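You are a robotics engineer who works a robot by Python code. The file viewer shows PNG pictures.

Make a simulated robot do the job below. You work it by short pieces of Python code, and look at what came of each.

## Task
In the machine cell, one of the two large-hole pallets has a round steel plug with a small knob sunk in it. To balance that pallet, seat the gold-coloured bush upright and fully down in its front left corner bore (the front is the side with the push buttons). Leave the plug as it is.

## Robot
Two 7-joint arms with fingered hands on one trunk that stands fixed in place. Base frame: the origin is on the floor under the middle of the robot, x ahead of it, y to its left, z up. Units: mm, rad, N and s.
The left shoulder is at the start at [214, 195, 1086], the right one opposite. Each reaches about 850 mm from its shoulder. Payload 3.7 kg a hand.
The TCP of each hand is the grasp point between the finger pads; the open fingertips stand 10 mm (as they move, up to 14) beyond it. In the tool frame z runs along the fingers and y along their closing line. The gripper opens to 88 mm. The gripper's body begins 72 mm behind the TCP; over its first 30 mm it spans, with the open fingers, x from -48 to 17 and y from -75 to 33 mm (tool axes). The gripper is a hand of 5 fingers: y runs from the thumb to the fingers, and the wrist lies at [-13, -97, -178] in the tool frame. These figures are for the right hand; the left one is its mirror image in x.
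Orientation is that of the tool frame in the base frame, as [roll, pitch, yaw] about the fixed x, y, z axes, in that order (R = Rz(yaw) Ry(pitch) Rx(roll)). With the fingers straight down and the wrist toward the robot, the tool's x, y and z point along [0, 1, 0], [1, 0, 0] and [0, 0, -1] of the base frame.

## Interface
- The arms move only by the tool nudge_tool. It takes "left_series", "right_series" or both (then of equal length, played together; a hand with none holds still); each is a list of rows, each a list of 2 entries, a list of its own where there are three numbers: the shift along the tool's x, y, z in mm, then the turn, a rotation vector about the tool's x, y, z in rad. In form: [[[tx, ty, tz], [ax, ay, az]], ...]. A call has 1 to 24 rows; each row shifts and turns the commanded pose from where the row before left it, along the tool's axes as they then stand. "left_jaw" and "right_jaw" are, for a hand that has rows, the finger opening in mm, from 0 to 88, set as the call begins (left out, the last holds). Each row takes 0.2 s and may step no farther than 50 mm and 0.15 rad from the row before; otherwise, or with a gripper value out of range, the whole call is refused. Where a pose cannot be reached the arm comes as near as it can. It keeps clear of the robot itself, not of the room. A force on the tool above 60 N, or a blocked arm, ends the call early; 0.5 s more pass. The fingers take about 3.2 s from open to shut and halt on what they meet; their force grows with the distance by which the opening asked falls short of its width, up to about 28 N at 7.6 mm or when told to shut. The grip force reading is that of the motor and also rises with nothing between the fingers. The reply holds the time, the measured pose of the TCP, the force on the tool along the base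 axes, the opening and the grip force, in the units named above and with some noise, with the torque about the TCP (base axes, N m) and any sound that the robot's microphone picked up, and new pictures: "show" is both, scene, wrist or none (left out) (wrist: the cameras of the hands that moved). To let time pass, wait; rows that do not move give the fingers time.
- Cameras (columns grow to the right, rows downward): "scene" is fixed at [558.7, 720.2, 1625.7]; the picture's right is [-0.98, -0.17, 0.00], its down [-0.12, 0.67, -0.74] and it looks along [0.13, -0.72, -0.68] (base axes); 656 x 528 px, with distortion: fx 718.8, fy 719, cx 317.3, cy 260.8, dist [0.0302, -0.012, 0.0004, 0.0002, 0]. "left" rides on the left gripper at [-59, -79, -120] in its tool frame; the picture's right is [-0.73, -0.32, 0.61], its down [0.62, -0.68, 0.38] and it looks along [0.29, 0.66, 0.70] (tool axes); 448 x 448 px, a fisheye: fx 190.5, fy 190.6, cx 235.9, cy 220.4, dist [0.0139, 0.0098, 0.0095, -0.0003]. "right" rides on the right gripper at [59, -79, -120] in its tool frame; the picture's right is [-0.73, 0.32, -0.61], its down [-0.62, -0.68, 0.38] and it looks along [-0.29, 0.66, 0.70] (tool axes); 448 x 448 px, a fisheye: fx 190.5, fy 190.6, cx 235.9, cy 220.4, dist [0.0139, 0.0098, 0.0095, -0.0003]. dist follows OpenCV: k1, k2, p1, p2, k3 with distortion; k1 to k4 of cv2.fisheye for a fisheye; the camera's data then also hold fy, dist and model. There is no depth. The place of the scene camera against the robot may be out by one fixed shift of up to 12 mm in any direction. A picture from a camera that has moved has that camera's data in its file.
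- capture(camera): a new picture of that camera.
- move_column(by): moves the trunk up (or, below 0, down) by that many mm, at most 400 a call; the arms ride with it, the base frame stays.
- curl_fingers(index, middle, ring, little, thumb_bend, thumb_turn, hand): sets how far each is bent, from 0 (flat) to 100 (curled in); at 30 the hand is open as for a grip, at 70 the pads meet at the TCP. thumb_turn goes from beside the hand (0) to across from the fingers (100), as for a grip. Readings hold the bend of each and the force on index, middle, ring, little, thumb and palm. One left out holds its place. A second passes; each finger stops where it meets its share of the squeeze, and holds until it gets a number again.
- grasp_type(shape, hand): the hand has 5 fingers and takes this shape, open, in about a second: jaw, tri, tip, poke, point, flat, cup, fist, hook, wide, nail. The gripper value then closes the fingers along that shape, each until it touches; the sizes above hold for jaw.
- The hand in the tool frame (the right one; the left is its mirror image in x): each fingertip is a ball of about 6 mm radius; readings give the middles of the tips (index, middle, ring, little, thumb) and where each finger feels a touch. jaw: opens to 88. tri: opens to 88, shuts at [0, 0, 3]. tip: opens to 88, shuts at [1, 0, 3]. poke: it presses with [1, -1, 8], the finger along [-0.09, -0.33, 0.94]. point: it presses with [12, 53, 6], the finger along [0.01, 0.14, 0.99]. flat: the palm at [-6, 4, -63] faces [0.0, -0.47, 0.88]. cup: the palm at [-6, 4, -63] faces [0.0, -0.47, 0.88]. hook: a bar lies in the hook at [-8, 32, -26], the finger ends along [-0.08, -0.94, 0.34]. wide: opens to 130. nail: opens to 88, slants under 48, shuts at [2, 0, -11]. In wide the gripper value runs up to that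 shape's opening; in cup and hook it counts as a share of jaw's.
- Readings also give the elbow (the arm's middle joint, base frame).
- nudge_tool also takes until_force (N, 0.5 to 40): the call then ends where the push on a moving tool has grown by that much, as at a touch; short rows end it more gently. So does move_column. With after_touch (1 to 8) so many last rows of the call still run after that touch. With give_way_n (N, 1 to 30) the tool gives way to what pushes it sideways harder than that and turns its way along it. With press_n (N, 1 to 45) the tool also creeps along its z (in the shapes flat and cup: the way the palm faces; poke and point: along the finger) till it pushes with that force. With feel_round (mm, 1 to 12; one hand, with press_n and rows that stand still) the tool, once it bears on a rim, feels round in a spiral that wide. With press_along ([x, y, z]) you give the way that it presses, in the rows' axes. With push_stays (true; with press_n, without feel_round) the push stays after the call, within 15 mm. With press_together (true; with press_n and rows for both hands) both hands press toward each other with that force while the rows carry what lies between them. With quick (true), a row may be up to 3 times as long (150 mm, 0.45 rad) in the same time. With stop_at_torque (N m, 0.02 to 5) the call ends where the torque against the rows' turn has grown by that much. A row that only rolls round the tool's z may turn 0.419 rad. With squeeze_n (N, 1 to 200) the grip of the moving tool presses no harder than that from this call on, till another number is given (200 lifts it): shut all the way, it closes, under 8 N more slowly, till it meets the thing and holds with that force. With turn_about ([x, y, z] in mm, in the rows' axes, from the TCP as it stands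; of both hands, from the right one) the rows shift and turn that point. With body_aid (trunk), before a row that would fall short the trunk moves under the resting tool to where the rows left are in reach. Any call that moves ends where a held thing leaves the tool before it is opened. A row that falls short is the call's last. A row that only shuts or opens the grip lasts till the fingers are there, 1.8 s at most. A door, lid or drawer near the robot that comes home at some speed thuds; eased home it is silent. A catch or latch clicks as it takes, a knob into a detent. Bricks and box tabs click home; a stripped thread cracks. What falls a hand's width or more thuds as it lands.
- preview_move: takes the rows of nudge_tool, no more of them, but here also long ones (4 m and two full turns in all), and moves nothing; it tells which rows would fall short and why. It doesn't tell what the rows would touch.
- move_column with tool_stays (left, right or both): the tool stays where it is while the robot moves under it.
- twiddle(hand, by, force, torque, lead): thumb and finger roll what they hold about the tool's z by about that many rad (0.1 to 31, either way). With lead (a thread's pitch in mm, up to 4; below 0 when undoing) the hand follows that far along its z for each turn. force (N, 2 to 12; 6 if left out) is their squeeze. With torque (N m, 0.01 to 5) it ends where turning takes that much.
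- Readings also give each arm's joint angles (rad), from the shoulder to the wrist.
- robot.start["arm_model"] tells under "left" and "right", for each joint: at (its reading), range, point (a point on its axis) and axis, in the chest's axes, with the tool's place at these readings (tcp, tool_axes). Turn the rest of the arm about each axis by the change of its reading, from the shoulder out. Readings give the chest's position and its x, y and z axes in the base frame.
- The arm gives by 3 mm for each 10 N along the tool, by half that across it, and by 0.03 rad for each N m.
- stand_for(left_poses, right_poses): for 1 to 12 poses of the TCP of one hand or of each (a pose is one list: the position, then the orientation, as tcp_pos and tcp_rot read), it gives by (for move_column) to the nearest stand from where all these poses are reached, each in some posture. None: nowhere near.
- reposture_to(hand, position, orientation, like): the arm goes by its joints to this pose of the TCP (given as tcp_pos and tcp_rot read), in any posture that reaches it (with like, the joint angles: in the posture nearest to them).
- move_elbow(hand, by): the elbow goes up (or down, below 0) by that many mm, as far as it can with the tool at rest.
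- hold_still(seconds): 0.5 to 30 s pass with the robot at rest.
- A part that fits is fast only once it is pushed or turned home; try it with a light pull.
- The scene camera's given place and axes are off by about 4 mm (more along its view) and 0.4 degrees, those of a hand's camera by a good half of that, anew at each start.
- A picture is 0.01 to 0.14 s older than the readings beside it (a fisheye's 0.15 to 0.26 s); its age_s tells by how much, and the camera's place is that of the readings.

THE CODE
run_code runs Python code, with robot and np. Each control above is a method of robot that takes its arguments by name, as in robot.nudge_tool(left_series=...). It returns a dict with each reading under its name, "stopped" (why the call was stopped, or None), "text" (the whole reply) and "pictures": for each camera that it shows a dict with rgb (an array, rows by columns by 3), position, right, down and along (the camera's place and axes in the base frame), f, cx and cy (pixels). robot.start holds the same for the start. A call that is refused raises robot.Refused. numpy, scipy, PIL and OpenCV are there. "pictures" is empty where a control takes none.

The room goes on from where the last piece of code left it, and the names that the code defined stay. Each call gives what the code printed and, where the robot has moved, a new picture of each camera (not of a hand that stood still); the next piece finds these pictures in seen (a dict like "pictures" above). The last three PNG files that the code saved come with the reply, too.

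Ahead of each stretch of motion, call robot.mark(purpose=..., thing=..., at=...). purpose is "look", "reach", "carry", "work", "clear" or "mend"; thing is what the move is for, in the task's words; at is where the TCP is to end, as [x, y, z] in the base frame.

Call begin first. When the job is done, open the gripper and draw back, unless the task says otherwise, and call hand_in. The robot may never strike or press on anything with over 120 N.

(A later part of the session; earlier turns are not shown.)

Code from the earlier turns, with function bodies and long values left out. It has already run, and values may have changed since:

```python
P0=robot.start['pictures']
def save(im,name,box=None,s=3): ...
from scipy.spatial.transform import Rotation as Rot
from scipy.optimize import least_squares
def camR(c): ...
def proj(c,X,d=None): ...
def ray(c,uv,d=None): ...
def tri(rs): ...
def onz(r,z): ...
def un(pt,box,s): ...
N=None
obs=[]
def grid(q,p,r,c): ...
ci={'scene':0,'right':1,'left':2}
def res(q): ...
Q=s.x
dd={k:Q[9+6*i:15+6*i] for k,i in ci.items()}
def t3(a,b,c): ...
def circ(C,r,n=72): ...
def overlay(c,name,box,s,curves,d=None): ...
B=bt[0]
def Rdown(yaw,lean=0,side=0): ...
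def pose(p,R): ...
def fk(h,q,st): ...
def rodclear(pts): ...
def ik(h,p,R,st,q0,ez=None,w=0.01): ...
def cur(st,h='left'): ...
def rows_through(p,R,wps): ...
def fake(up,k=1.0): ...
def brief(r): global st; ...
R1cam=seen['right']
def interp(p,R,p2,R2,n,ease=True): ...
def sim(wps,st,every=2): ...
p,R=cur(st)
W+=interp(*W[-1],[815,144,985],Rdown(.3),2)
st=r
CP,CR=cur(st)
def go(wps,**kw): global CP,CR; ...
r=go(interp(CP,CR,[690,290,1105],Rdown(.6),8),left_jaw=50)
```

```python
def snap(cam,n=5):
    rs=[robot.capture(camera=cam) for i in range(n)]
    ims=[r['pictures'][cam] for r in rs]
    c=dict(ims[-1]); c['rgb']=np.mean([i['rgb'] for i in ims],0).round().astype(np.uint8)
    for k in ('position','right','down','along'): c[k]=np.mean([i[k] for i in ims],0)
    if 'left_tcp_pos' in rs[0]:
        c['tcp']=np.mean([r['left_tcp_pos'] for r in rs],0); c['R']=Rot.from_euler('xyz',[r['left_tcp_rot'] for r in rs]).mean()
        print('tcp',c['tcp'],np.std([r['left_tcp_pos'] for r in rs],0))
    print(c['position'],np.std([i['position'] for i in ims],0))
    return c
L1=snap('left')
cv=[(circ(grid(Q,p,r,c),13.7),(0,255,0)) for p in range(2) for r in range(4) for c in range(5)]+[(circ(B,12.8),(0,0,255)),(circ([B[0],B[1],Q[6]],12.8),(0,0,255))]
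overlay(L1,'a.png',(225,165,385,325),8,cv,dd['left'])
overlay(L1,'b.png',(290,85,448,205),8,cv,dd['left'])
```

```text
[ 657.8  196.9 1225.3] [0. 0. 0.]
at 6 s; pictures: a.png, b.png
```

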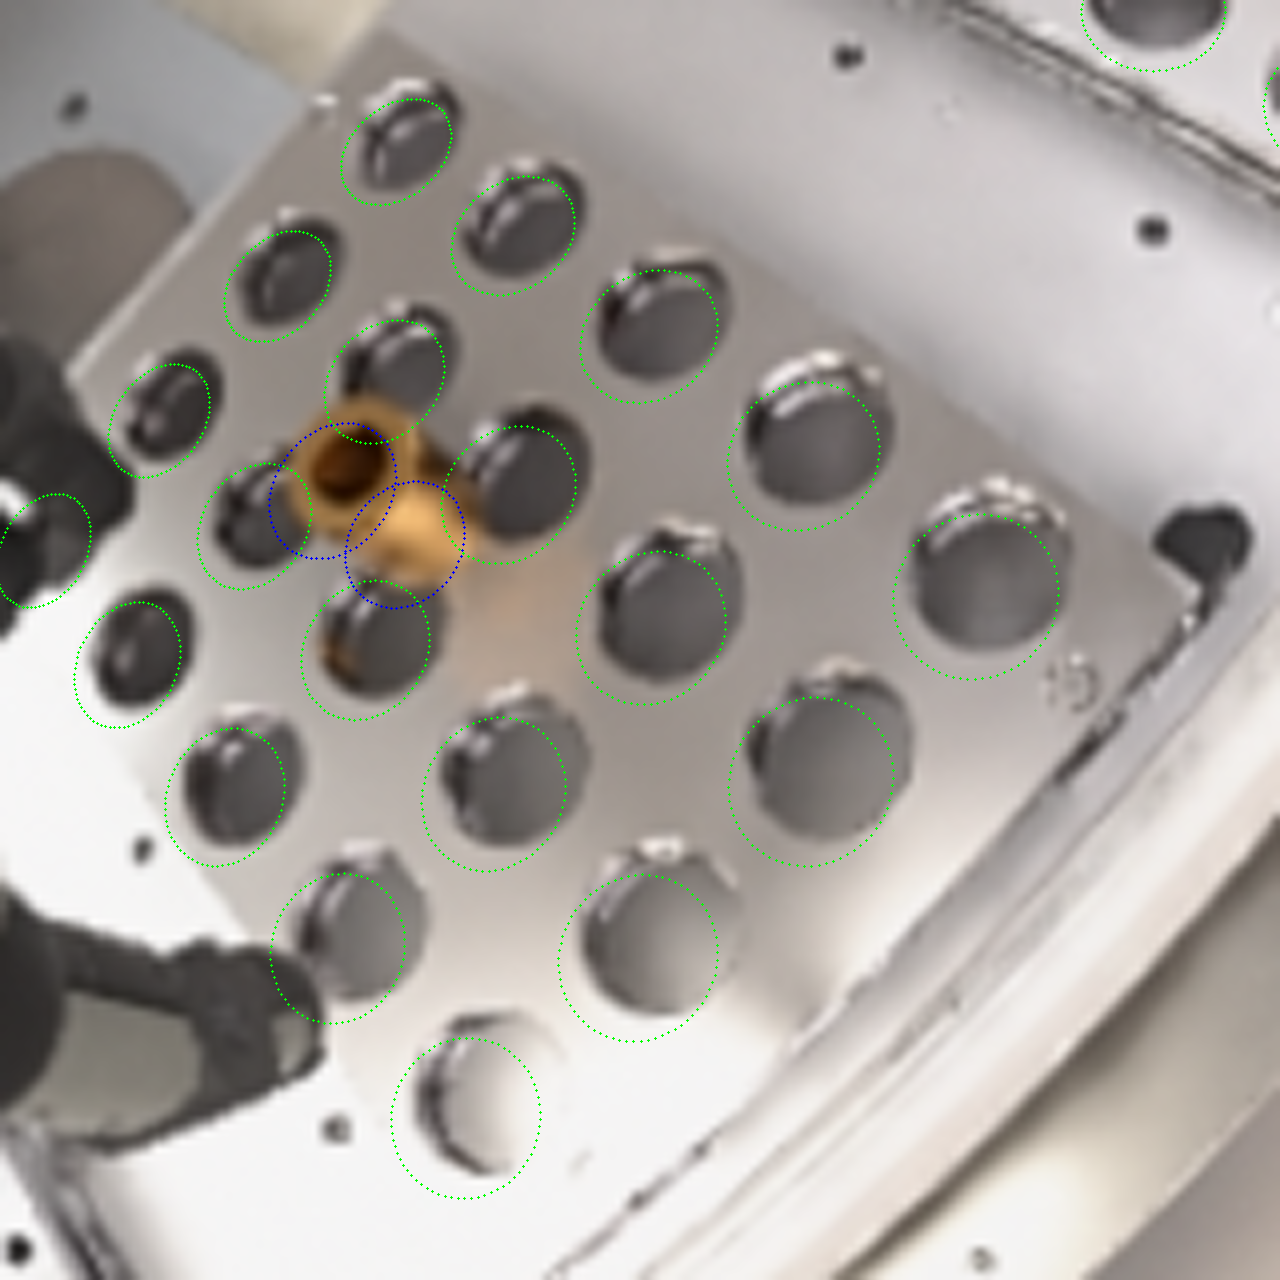

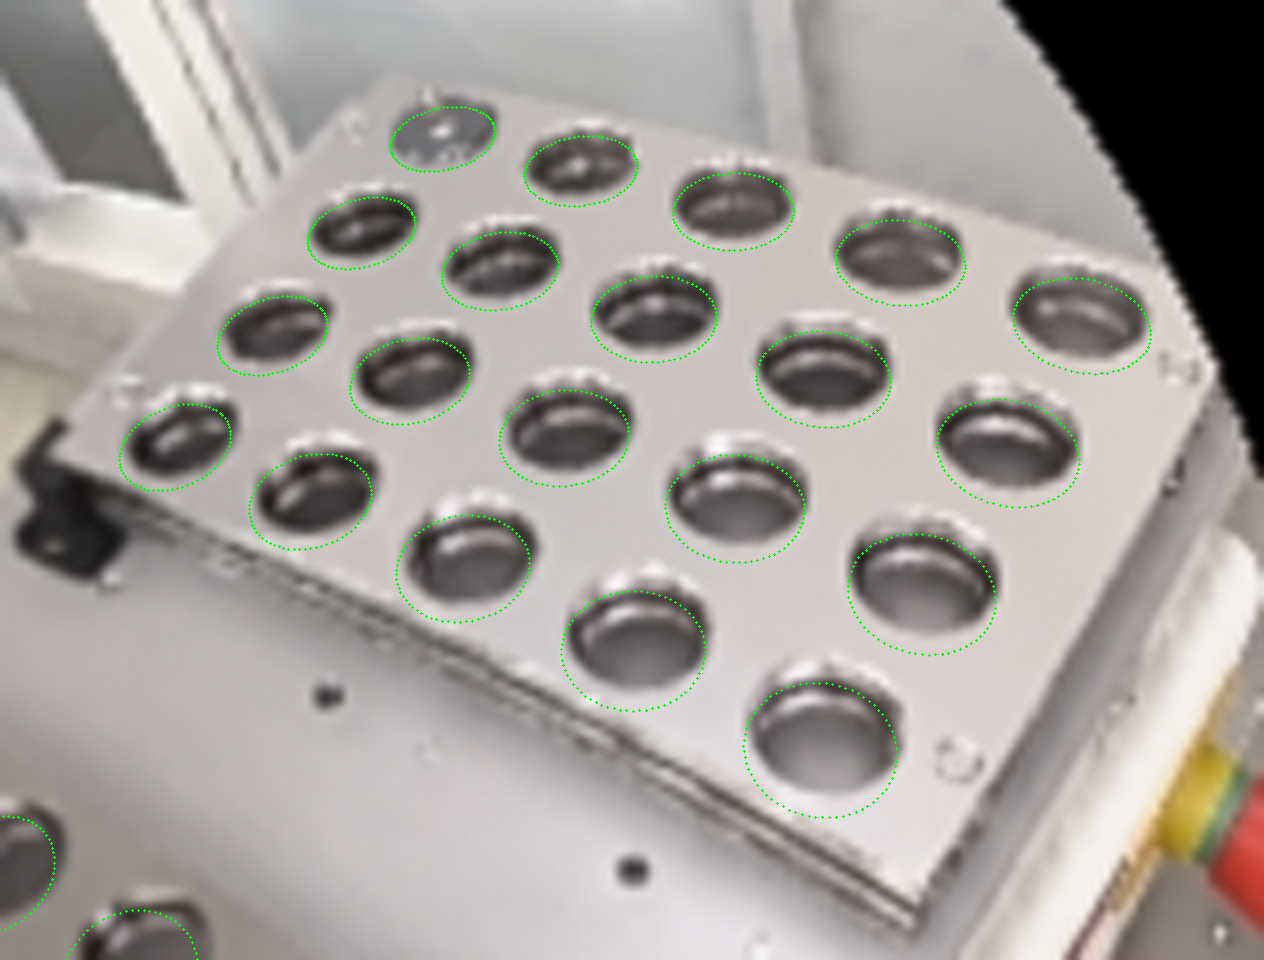

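```python
CAM={'scene':(P0['scene'],0),'right':(P0['right'],1),'left':(P0['left'],2),'L1':(L1,2)}
def addobs(cn,p,box,s,L):
    for r in range(4):
        for c in range(5):
            if L[r][c]: obs.append((cn,p,r,c,un(L[r][c],box,s)))
addobs('L1',0,(290,85),8,[[(1079,311),(899,249),(733,199),(582,161),(446,131)],[(1007,436),(823,365),(655,306),(504,260),(366,223)],[(923,576),(737,492),(569,423),(415,369),(279,323)],[(825,727),(639,631),(471,551),(319,486),(184,434)]])
addobs('L1',1,(225,165),8,[[(989,568),(817,430),(663,314),(526,216),(409,135)],[(828,752),(668,601),(525,471),N,(292,268)],[(658,930),(514,768),N,N,(175,402)],[N,(360,922),(246,775),(146,644),N]])
bobs=[('scene',un((409,391),(150,395),12)),('right',un((411,251),(60,50),6)),('left',un((345,594),(200,80),6)),('L1',un((350,465),(225,165),8))]
def res(q):
    o=[]
    for cn,p,r,c,uv in obs:
        cam,i=CAM[cn]
        o+=list((proj(cam,grid(q,p,r,c),q[9+6*i:15+6*i])[0]-uv)/0.35)
    o+=list(q[9:12]/7)+list(q[12:15]/0.005)+list(q[15:18]/1.7)+list(q[18:21]/0.003)+list(q[21:24]/1.7)+list(q[24:27]/0.003)
    return np.array(o)
def fit():
    global Q,dd,B
    s=least_squares(res,Q,x_scale='jac'); Q=s.x
    print(Q[:9],'\n',Q[9:].reshape(3,6)*[1,1,1,1000,1000,1000],np.std(s.fun)); print(np.sqrt(np.diag(np.linalg.inv(s.jac.T@s.jac)))[:9])
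    dd={k:Q[9+6*i:15+6*i] for k,i in ci.items()}
    B,e=tri([ray(CAM[cn][0],uv,Q[9+6*CAM[cn][1]:15+6*CAM[cn][1]]) for cn,uv in bobs]); print('bush',B,np.array(e))
fit()
def model(): return [(circ(grid(Q,p,r,c),13.7),(0,255,0)) for p in range(2) for r in range(4) for c in range(5)]+[(circ(B,12.8),(0,0,255)),(circ([B[0],B[1],Q[6]],12.8),(0,0,255))]
overlay(L1,'a.png',(225,165,385,325),8,model(),dd['left'])
overlay(L1,'b.png',(290,85,448,205),8,model(),dd['left'])
for yaw in (.6,.8,.95):
    W=interp(CP,CR,B+[0,0,35],Rdown(yaw),4); W+=interp(*W[-1],B+[0,0,-3],Rdown(yaw),2); sim(W,st)
```

```text
[823.214 142.666   0.789 658.796 305.06    0.789 975.29   40.696  40.356] 
 [[  6.477  -3.898 -19.407  -1.731  -2.92   -0.272]
 [  0.868   0.459   1.493  -7.353  -0.484  -0.707]
 [ -0.675  -1.163   1.583  -1.417   2.516   2.642]] 0.4768444203381413
[1.003 1.083 0.002 0.657 0.79  0.002 1.572 0.123 0.125]
bush [ 765.575  327.617 1004.618] [0.12  0.428 0.327 0.287]
[ 728.  309. 1072.] [ 1.67  0.75 -1.34  1.33  0.88 -1.45  1.15] 0.0 [ 367.  401. 1207.] 86
[ 766.  328. 1040.] [ 1.64  0.66 -1.35  1.07  0.87 -1.31  1.05] 0.0 [ 385.  375. 1196.] 88
[ 766.  328. 1002.] [ 1.58  0.65 -1.37  1.06  0.84 -1.25  1.08] 0.0 [ 383.  374. 1179.] 88
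[ 728.  309. 1072.] [ 1.68  0.73 -1.35  1.31  0.85 -1.51  1.24] 0.0 [ 373.  393. 1208.] 92
[ 766.  328. 1040.] [ 1.65  0.6  -1.37  1.01  0.82 -1.41  1.22] 0.0 [ 395.  358. 1198.] 103
[ 766.  328. 1002.] [ 1.6   0.6  -1.38  1.    0.8  -1.35  1.26] 0.0 [ 394.  357. 1181.] 103
[ 728.  309. 1072.] [ 1.68  0.71 -1.35  1.28  0.84 -1.55  1.3 ] 0.0 [ 377.  388. 1208.] 96
[ 766.  328. 1040.] [ 1.66  0.55 -1.37  0.94  0.79 -1.48  1.34] 0.0 [ 403.  343. 1200.] 117
[ 766.  328. 1002.] [ 1.61  0.54 -1.39  0.93  0.77 -1.43  1.37] 0.0 [ 402.  341. 1183.] 117
at 6 s; pictures: a.png, b.png
```

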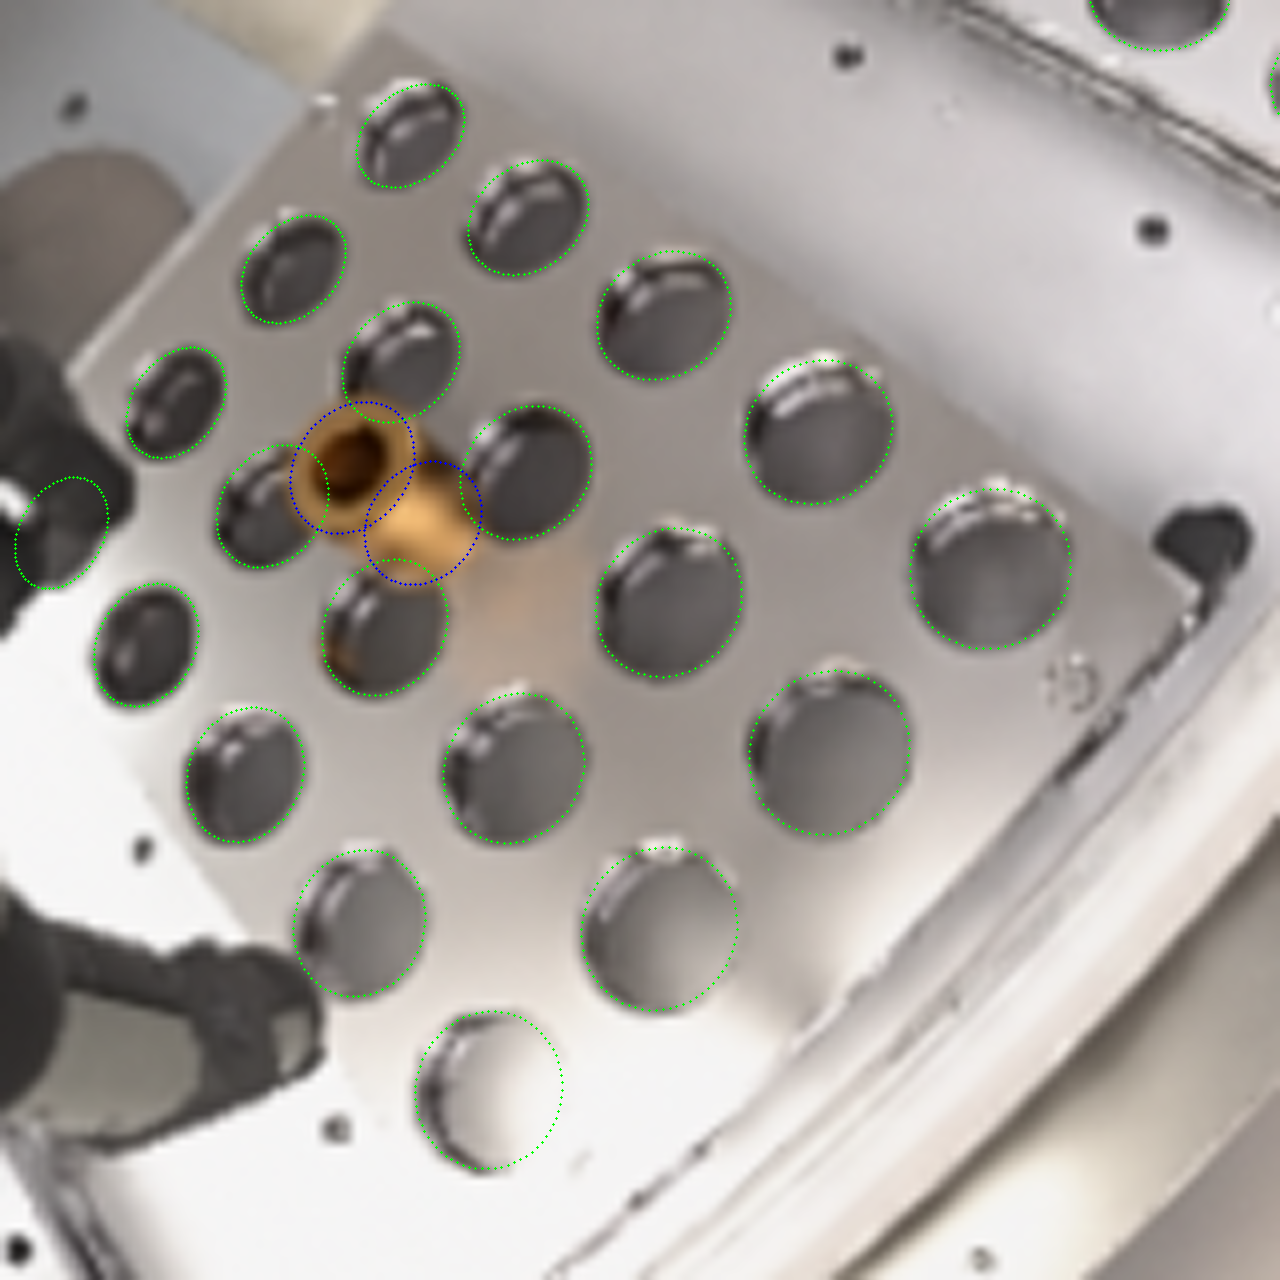

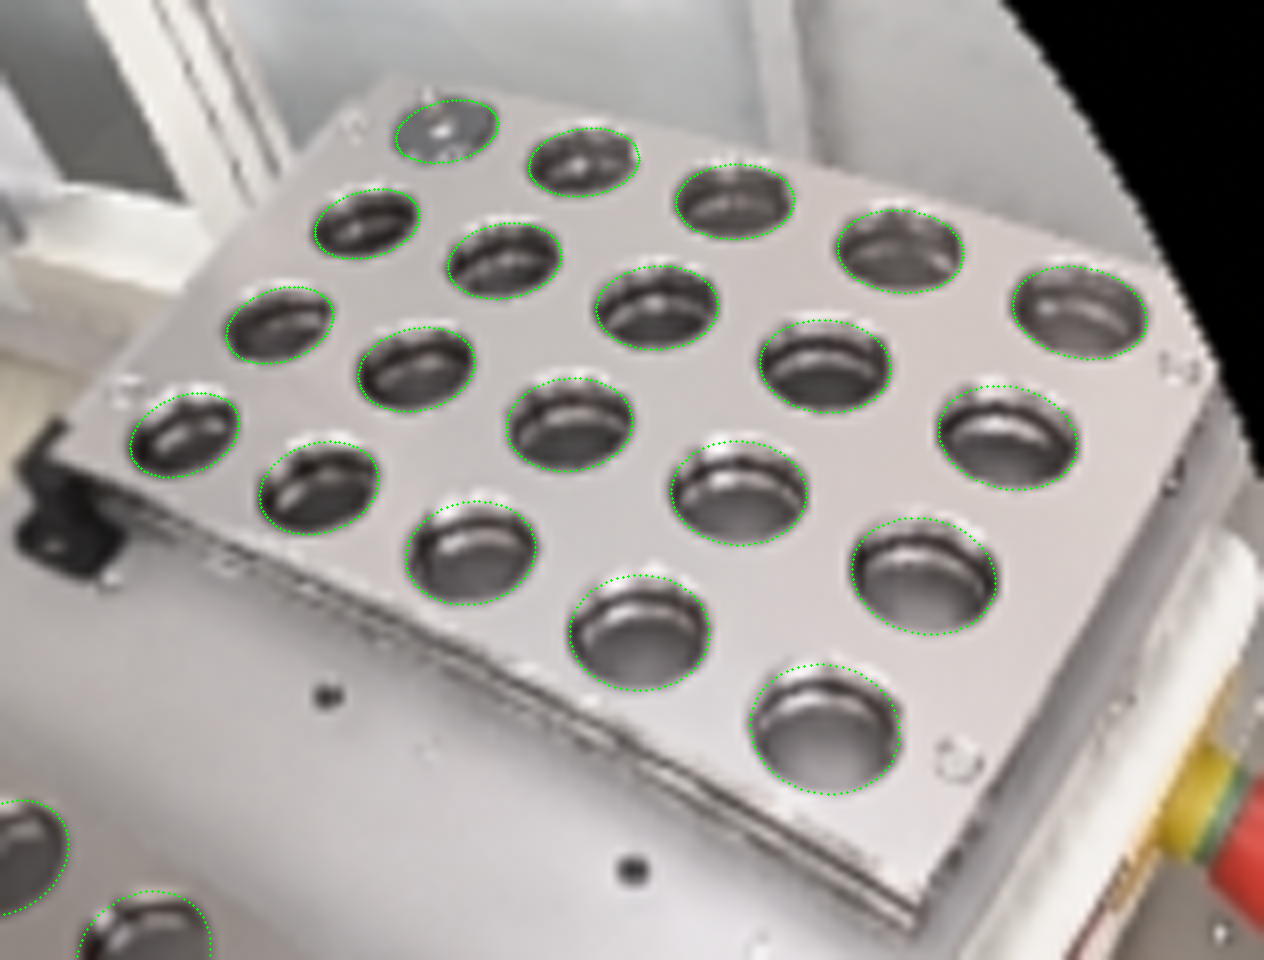

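```python
robot.mark(purpose='reach',thing='gold-coloured bush',at=[765.5,327.5,1001])
OFF=np.array(st['left_tcp_pos'])-CP; print(OFF)
r=go(interp(CP,CR,B+[0,0,30]-OFF,Rdown(.8),6))
L2=snap('left'); S2=snap('scene')
overlay(L2,'a.png',(200,210,360,370),8,model(),dd['left'])
overlay(L2,'b.png',(280,100,448,260),8,model(),dd['left'])
```

```text
[ 2.5  0.  -1.2]
stopped None
t 7.3
left_tcp_pos [762.2, 328.0, 1035.6]
left_tcp_rot [3.141, 0.0, 2.373]
left_ft_force [0.3, 0.4, -0.4]
left_wrist_torque [-0.03, 0.02, 0.01]
left_gripper_width 49.9
left_grip_force 0.1
left_finger forces [0.0, 0.1, 0.1, 0.0, 0.1, 0.0]
left_fingertips [[-7.5, 30.5, 4.1], [7.6, 30.8, 3.2], [21.3, -6.1, -46.7], [30.6, -6.9, -51.8], [0.5, -32.7, 3.3]]
left_joint angles [1.642, 0.611, -1.375, 1.033, 0.817, -1.408, 1.241]
left_elbow [392.1, 361.6, 1198.0]
chest position [85.5, -0.1, 1226.7]
rod clearance 100
[ 749.3  228.6 1156. ] [0. 0. 0.]
[ 558.7  720.2 1625.7] [0. 0. 0.]
at 7 s; pictures: scene, left, a.png, b.png
```

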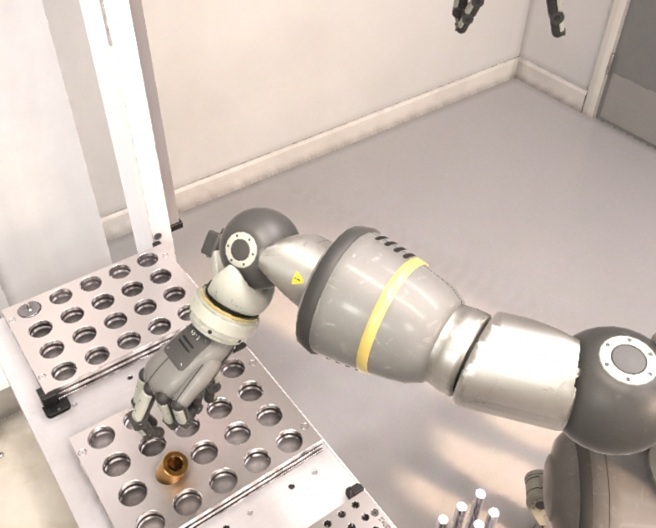

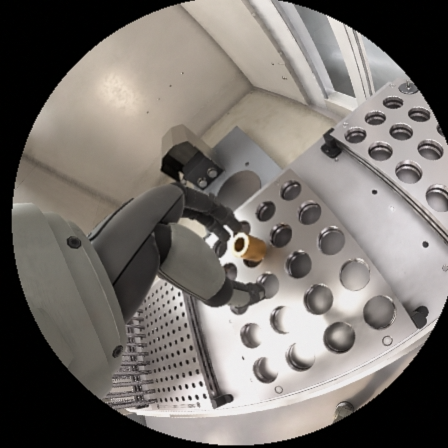

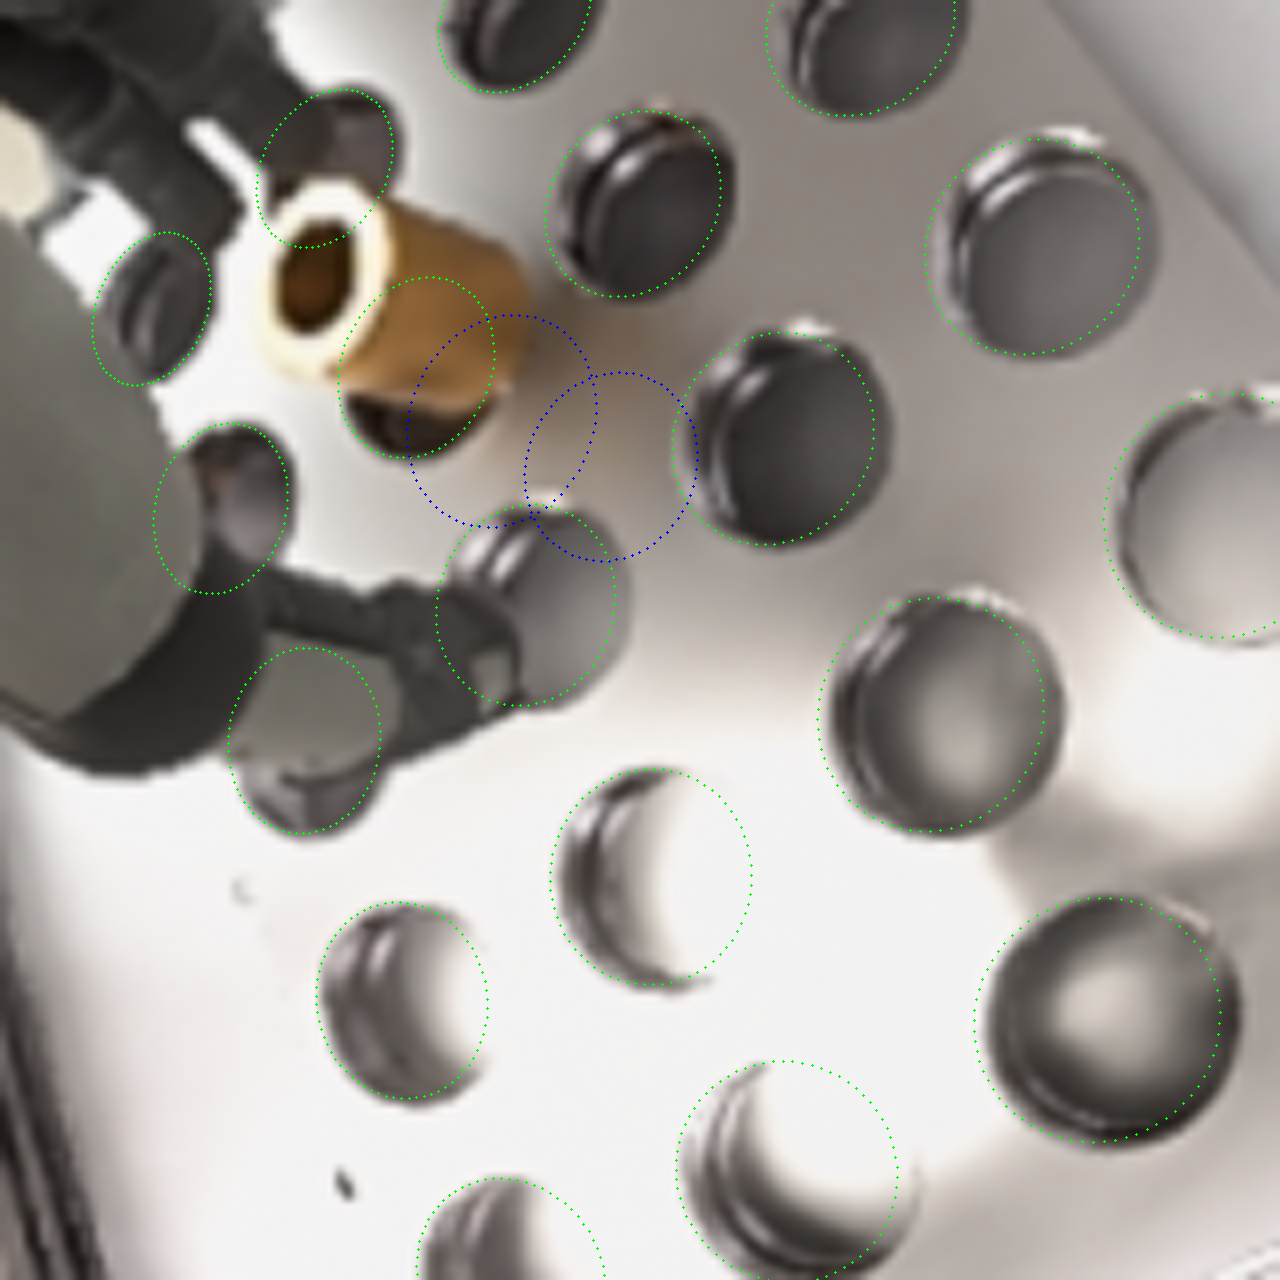

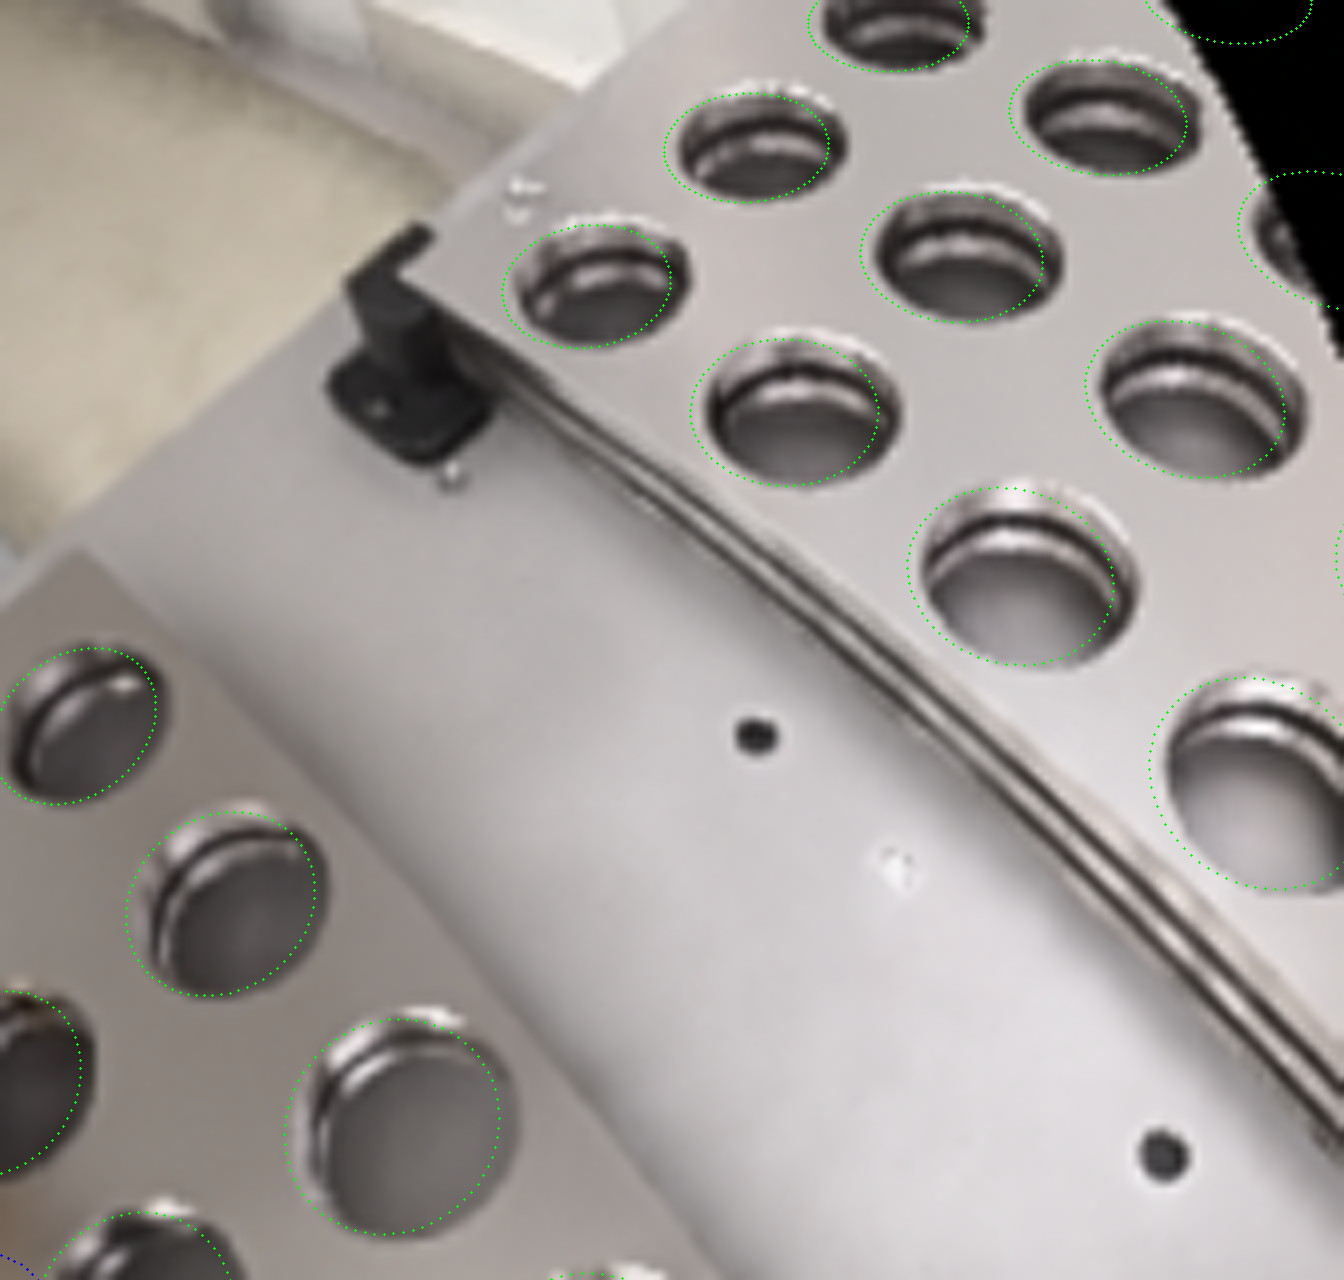

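```python
print(r['text'])
save(S2['rgb'],'a.png',(130,420,220,510),12)
save(L2['rgb'],'b.png',(215,210,295,290),14)
S3=snap('scene',3)
print(np.abs(S3['rgb'][440:495,150:195].astype(int)-S2['rgb'][440:495,150:195]).mean())
save(S3['rgb'],'c.png',(0,220,340,528),4)
```

```text
t: 7.3
left_tcp_pos: [762.2, 328.0, 1035.6]
left_tcp_rot: [3.141, 0.0, 2.373]
left_ft_force: [0.3, 0.4, -0.4]
left_wrist_torque: [-0.03, 0.02, 0.01]
left_gripper_width: 49.9
left_grip_force: 0.1
left_shape: tri
left_bend: [47.0, 48.0, 95.0, 96.0, 47.0, 100.0]
left_finger forces: [0.0, 0.1, 0.1, 0.0, 0.1, 0.0]
left_fingertips: [[-7.5, 30.5, 4.1], [7.6, 30.8, 3.2], [21.3, -6.1, -46.7], [30.6, -6.9, -51.8], [0.5, -32.7, 3.3]]
left_joint angles: [1.642, 0.611, -1.375, 1.033, 0.817, -1.408, 1.241]
left_elbow: [392.1, 361.6, 1198.0]
right_tcp_pos: [478.2, -20.0, 1306.3]
right_tcp_rot: [-3.137, 0.002, 1.571]
right_ft_force: [0.2, 0.3, 0.9]
right_wrist_torque: [0.01, 0.0, -0.01]
right_gripper_width: 87.9
right_grip_force: 0.0
right_shape: jaw
right_bend: [30.0, 30.0, 30.0, 30.0, 30.0, 97.0]
right_finger forces: [0.1, 0.0, 0.0, 0.0, 0.1, 0.0]
right_fingertips: [[5.1, 49.5, 2.1], [-8.7, 49.7, 2.8], [-22.8, 49.7, 0.8], [-35.9, 48.6, -15.8], [0.0, -50.1, 1.4]]
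right_joint angles: [2.169, 0.452, -1.178, 1.932, -1.667, 1.915, -1.723]
right_elbow: [383.5, -314.5, 1357.8]
left joints allow a turn about the tool's z of: [1.571, -0.698]
trunk travel left (down, up): [-243.0, 173.0]
chest position: [85.5, -0.1, 1226.7]
chest axes: [[0.9831, 0.0, -0.1829], [0.0, 1.0, 0.0], [0.1829, 0.0, 0.9831]]
[ 558.7  720.2 1625.7] [0. 0. 0.]
0.5111111111111111
at 7 s; pictures: a.png, b.png, c.png
```

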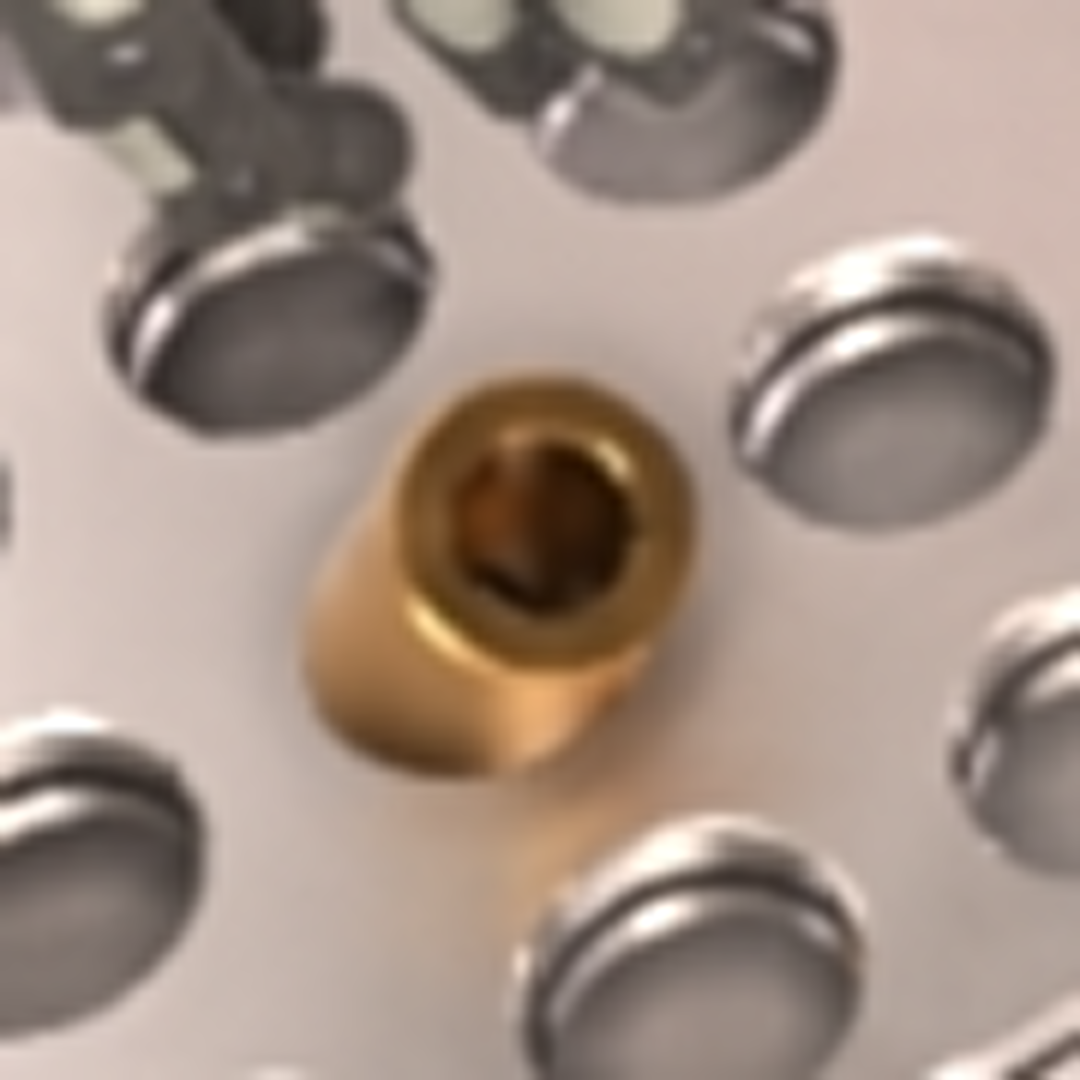

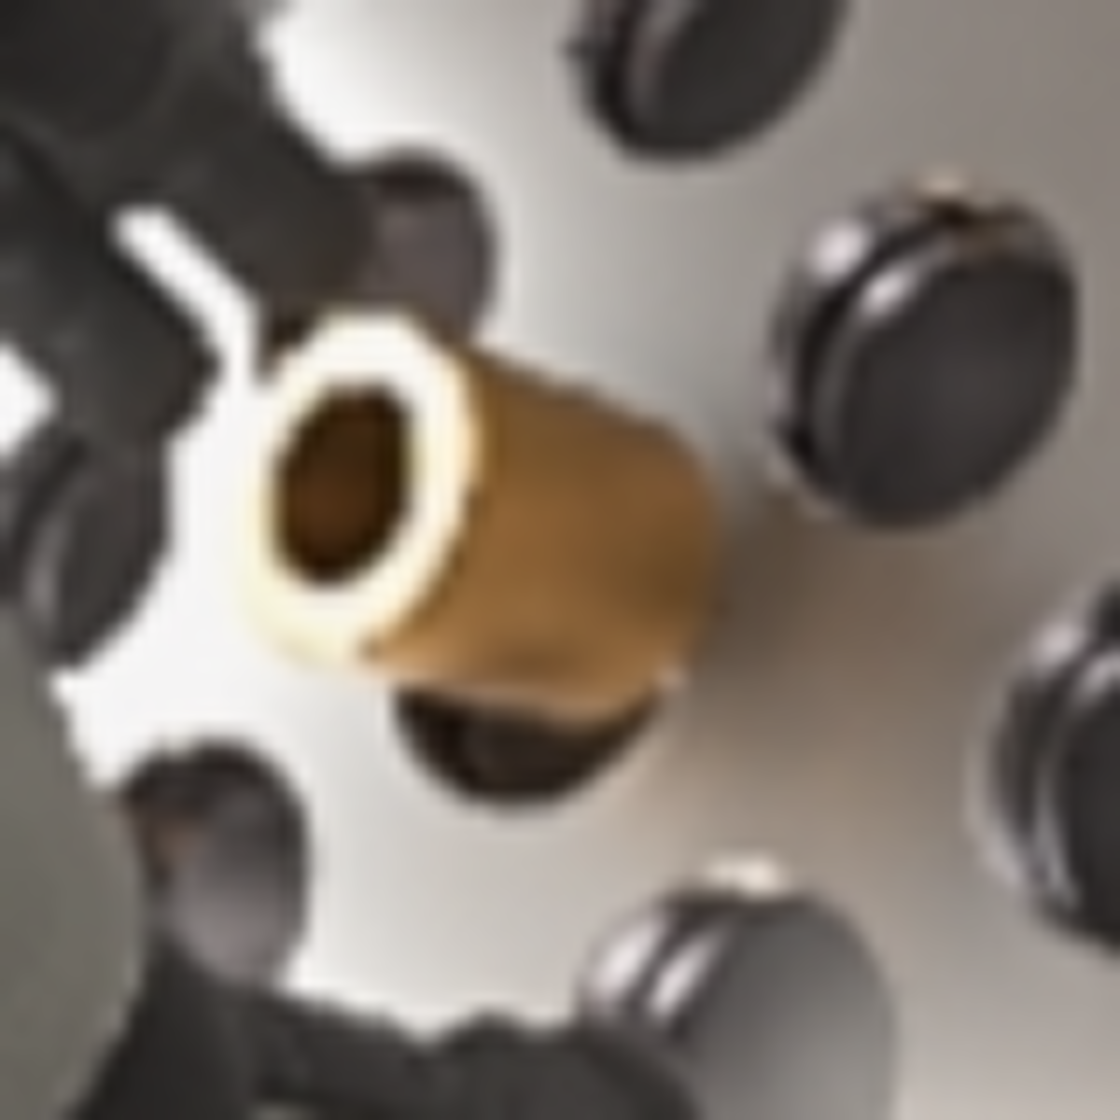

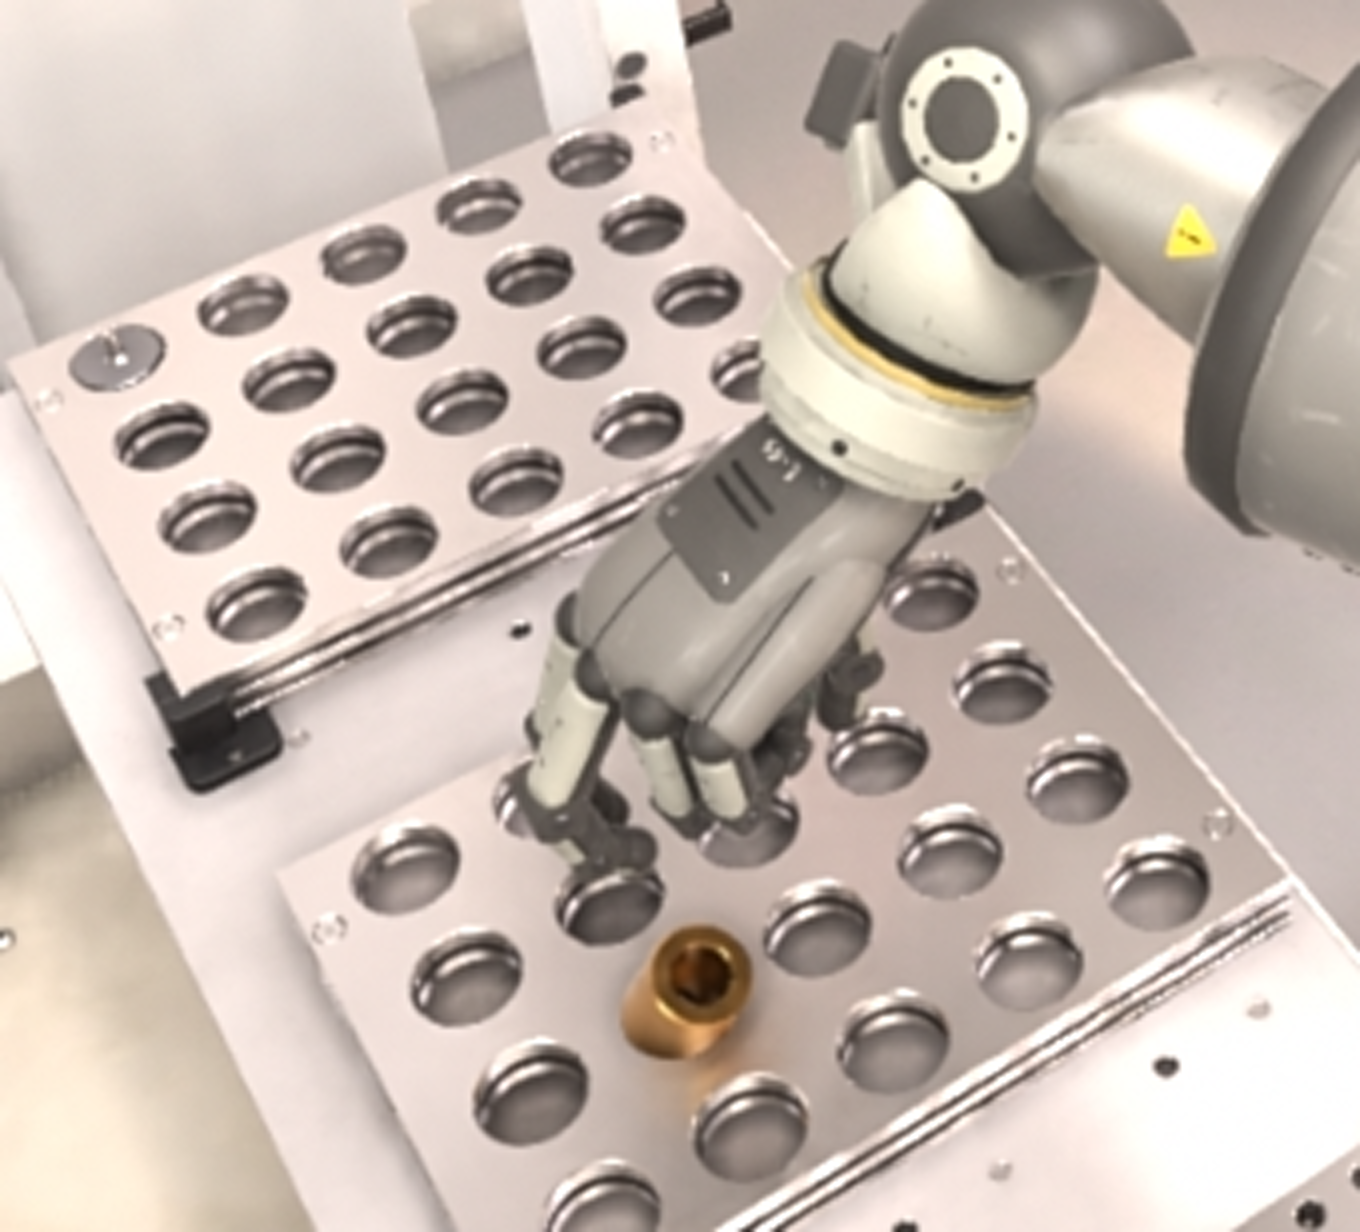

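```python
CAM['L2']=(L2,2)
addobs('L2',1,(280,100),8,[[N,N,(409,1125),(236,900),(88,725)],[N]*5,[N]*5,[N]*5])
addobs('L2',1,(200,210),8,[[N]*5,[(1115,1023),(948,716),(790,438),(647,206),N],[N,(663,880),(540,608),N,N],[N,(412,1005),N,N,N]])
addobs('L2',0,(280,100),8,[[N]*5,[N,N,N,(1112,116),N],[N,N,(1203,398),(969,254),(762,144)],[N,N,(1029,575),(803,409),(603,283)]])
fit()
def cyl(T,ax,r,L,n=90):
    ax=np.array(ax)/np.linalg.norm(ax); u=np.cross(ax,[0,1,0]); u/=np.linalg.norm(u); v=np.cross(ax,u)
    t=np.linspace(0,2*np.pi,n,endpoint=False); ring=r*(np.cos(t)[:,None]*u+np.sin(t)[:,None]*v)
    return T+ring,T-L*ax+ring
from scipy.spatial import ConvexHull
def hd(uv,pts):
    E=ConvexHull(uv).equations; return (np.array(pts)@E[:,:2].T+E[:,2]).max(1)
sil=[(S2,dd['scene'],[un(p,(130,420),12) for p in [(546,368),(700,525),(660,645),(560,745),(330,730),(300,640),(350,530),(410,435)]],un((546,523),(130,420),12)),
     (L2,dd['left'],[un(p,(215,210),14) for p in [(370,310),(480,350),(600,397),(680,440),(722,530),(705,630),(480,705),(380,680),(290,660),(235,560)]],un((349,485),(215,210),14))]
def rb(x):
    o=[]
    for c,d,pts,ct in sil:
        o+=list(hd(proj(c,np.vstack(cyl(x[:3],[x[3],x[4],1],x[5],x[6])),d),pts)); o+=list(2*(proj(c,x[:3],d)[0]-ct))
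    return np.r_[o,(x[6]-29.5)*.5]
s=least_squares(rb,[760,360,997,-.3,.3,12.8,29.5]); xb=s.x; print(xb,s.fun)
ax=np.array([xb[3],xb[4],1]); ax/=np.linalg.norm(ax); print('axis',ax,np.degrees(np.arccos(ax[2])),np.degrees(np.arctan2(ax[1],ax[0])),'bottom',xb[:3]-xb[6]*ax,'hole',grid(Q,1,2,3))
cv=model()[:-2]+[(c,(0,0,255)) for c in cyl(xb[:3],ax,xb[5],xb[6])]
overlay(S2,'a.png',(130,420,220,510),12,cv,dd['scene']); overlay(L2,'b.png',(215,210,295,310),12,cv+[(np.array(st['left_tcp_pos'])+cur(st)[1].apply(st['left_fingertips']),(255,0,0))],dd['left'])
```

```text
[822.5   145.996   0.788 659.901 307.457   0.787 977.164  40.155  39.981] 
 [[  5.845   0.794 -12.267   0.872  -3.926   2.985]
 [ -0.971  -3.239   2.578  -7.505  -1.957   0.178]
 [ -5.076  -1.457   5.085  -1.125   8.725   4.264]] 0.8483647914074607
[0.952 0.979 0.002 0.627 0.724 0.002 1.434 0.096 0.097]
bush [ 765.272  329.48  1006.527] [0.183 0.419 0.624 0.872]
[771.307 366.956 998.316  -0.264   0.24   14.095  27.478] [  0.05    6.514   4.765   1.835  -0.406  -2.094  -6.17   -6.462 -15.957  -1.633   7.568   5.516   3.046   1.449   0.064  -1.899  -5.373  -7.19
  -2.817   1.017   0.164  16.132  -1.011]
axis [-0.249  0.226  0.942] 19.659999344974548 137.73146615091957 bottom [778.148 360.738 972.44 ] hole [773.276 364.523 977.164]
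at 7 s; pictures: a.png, b.png
```

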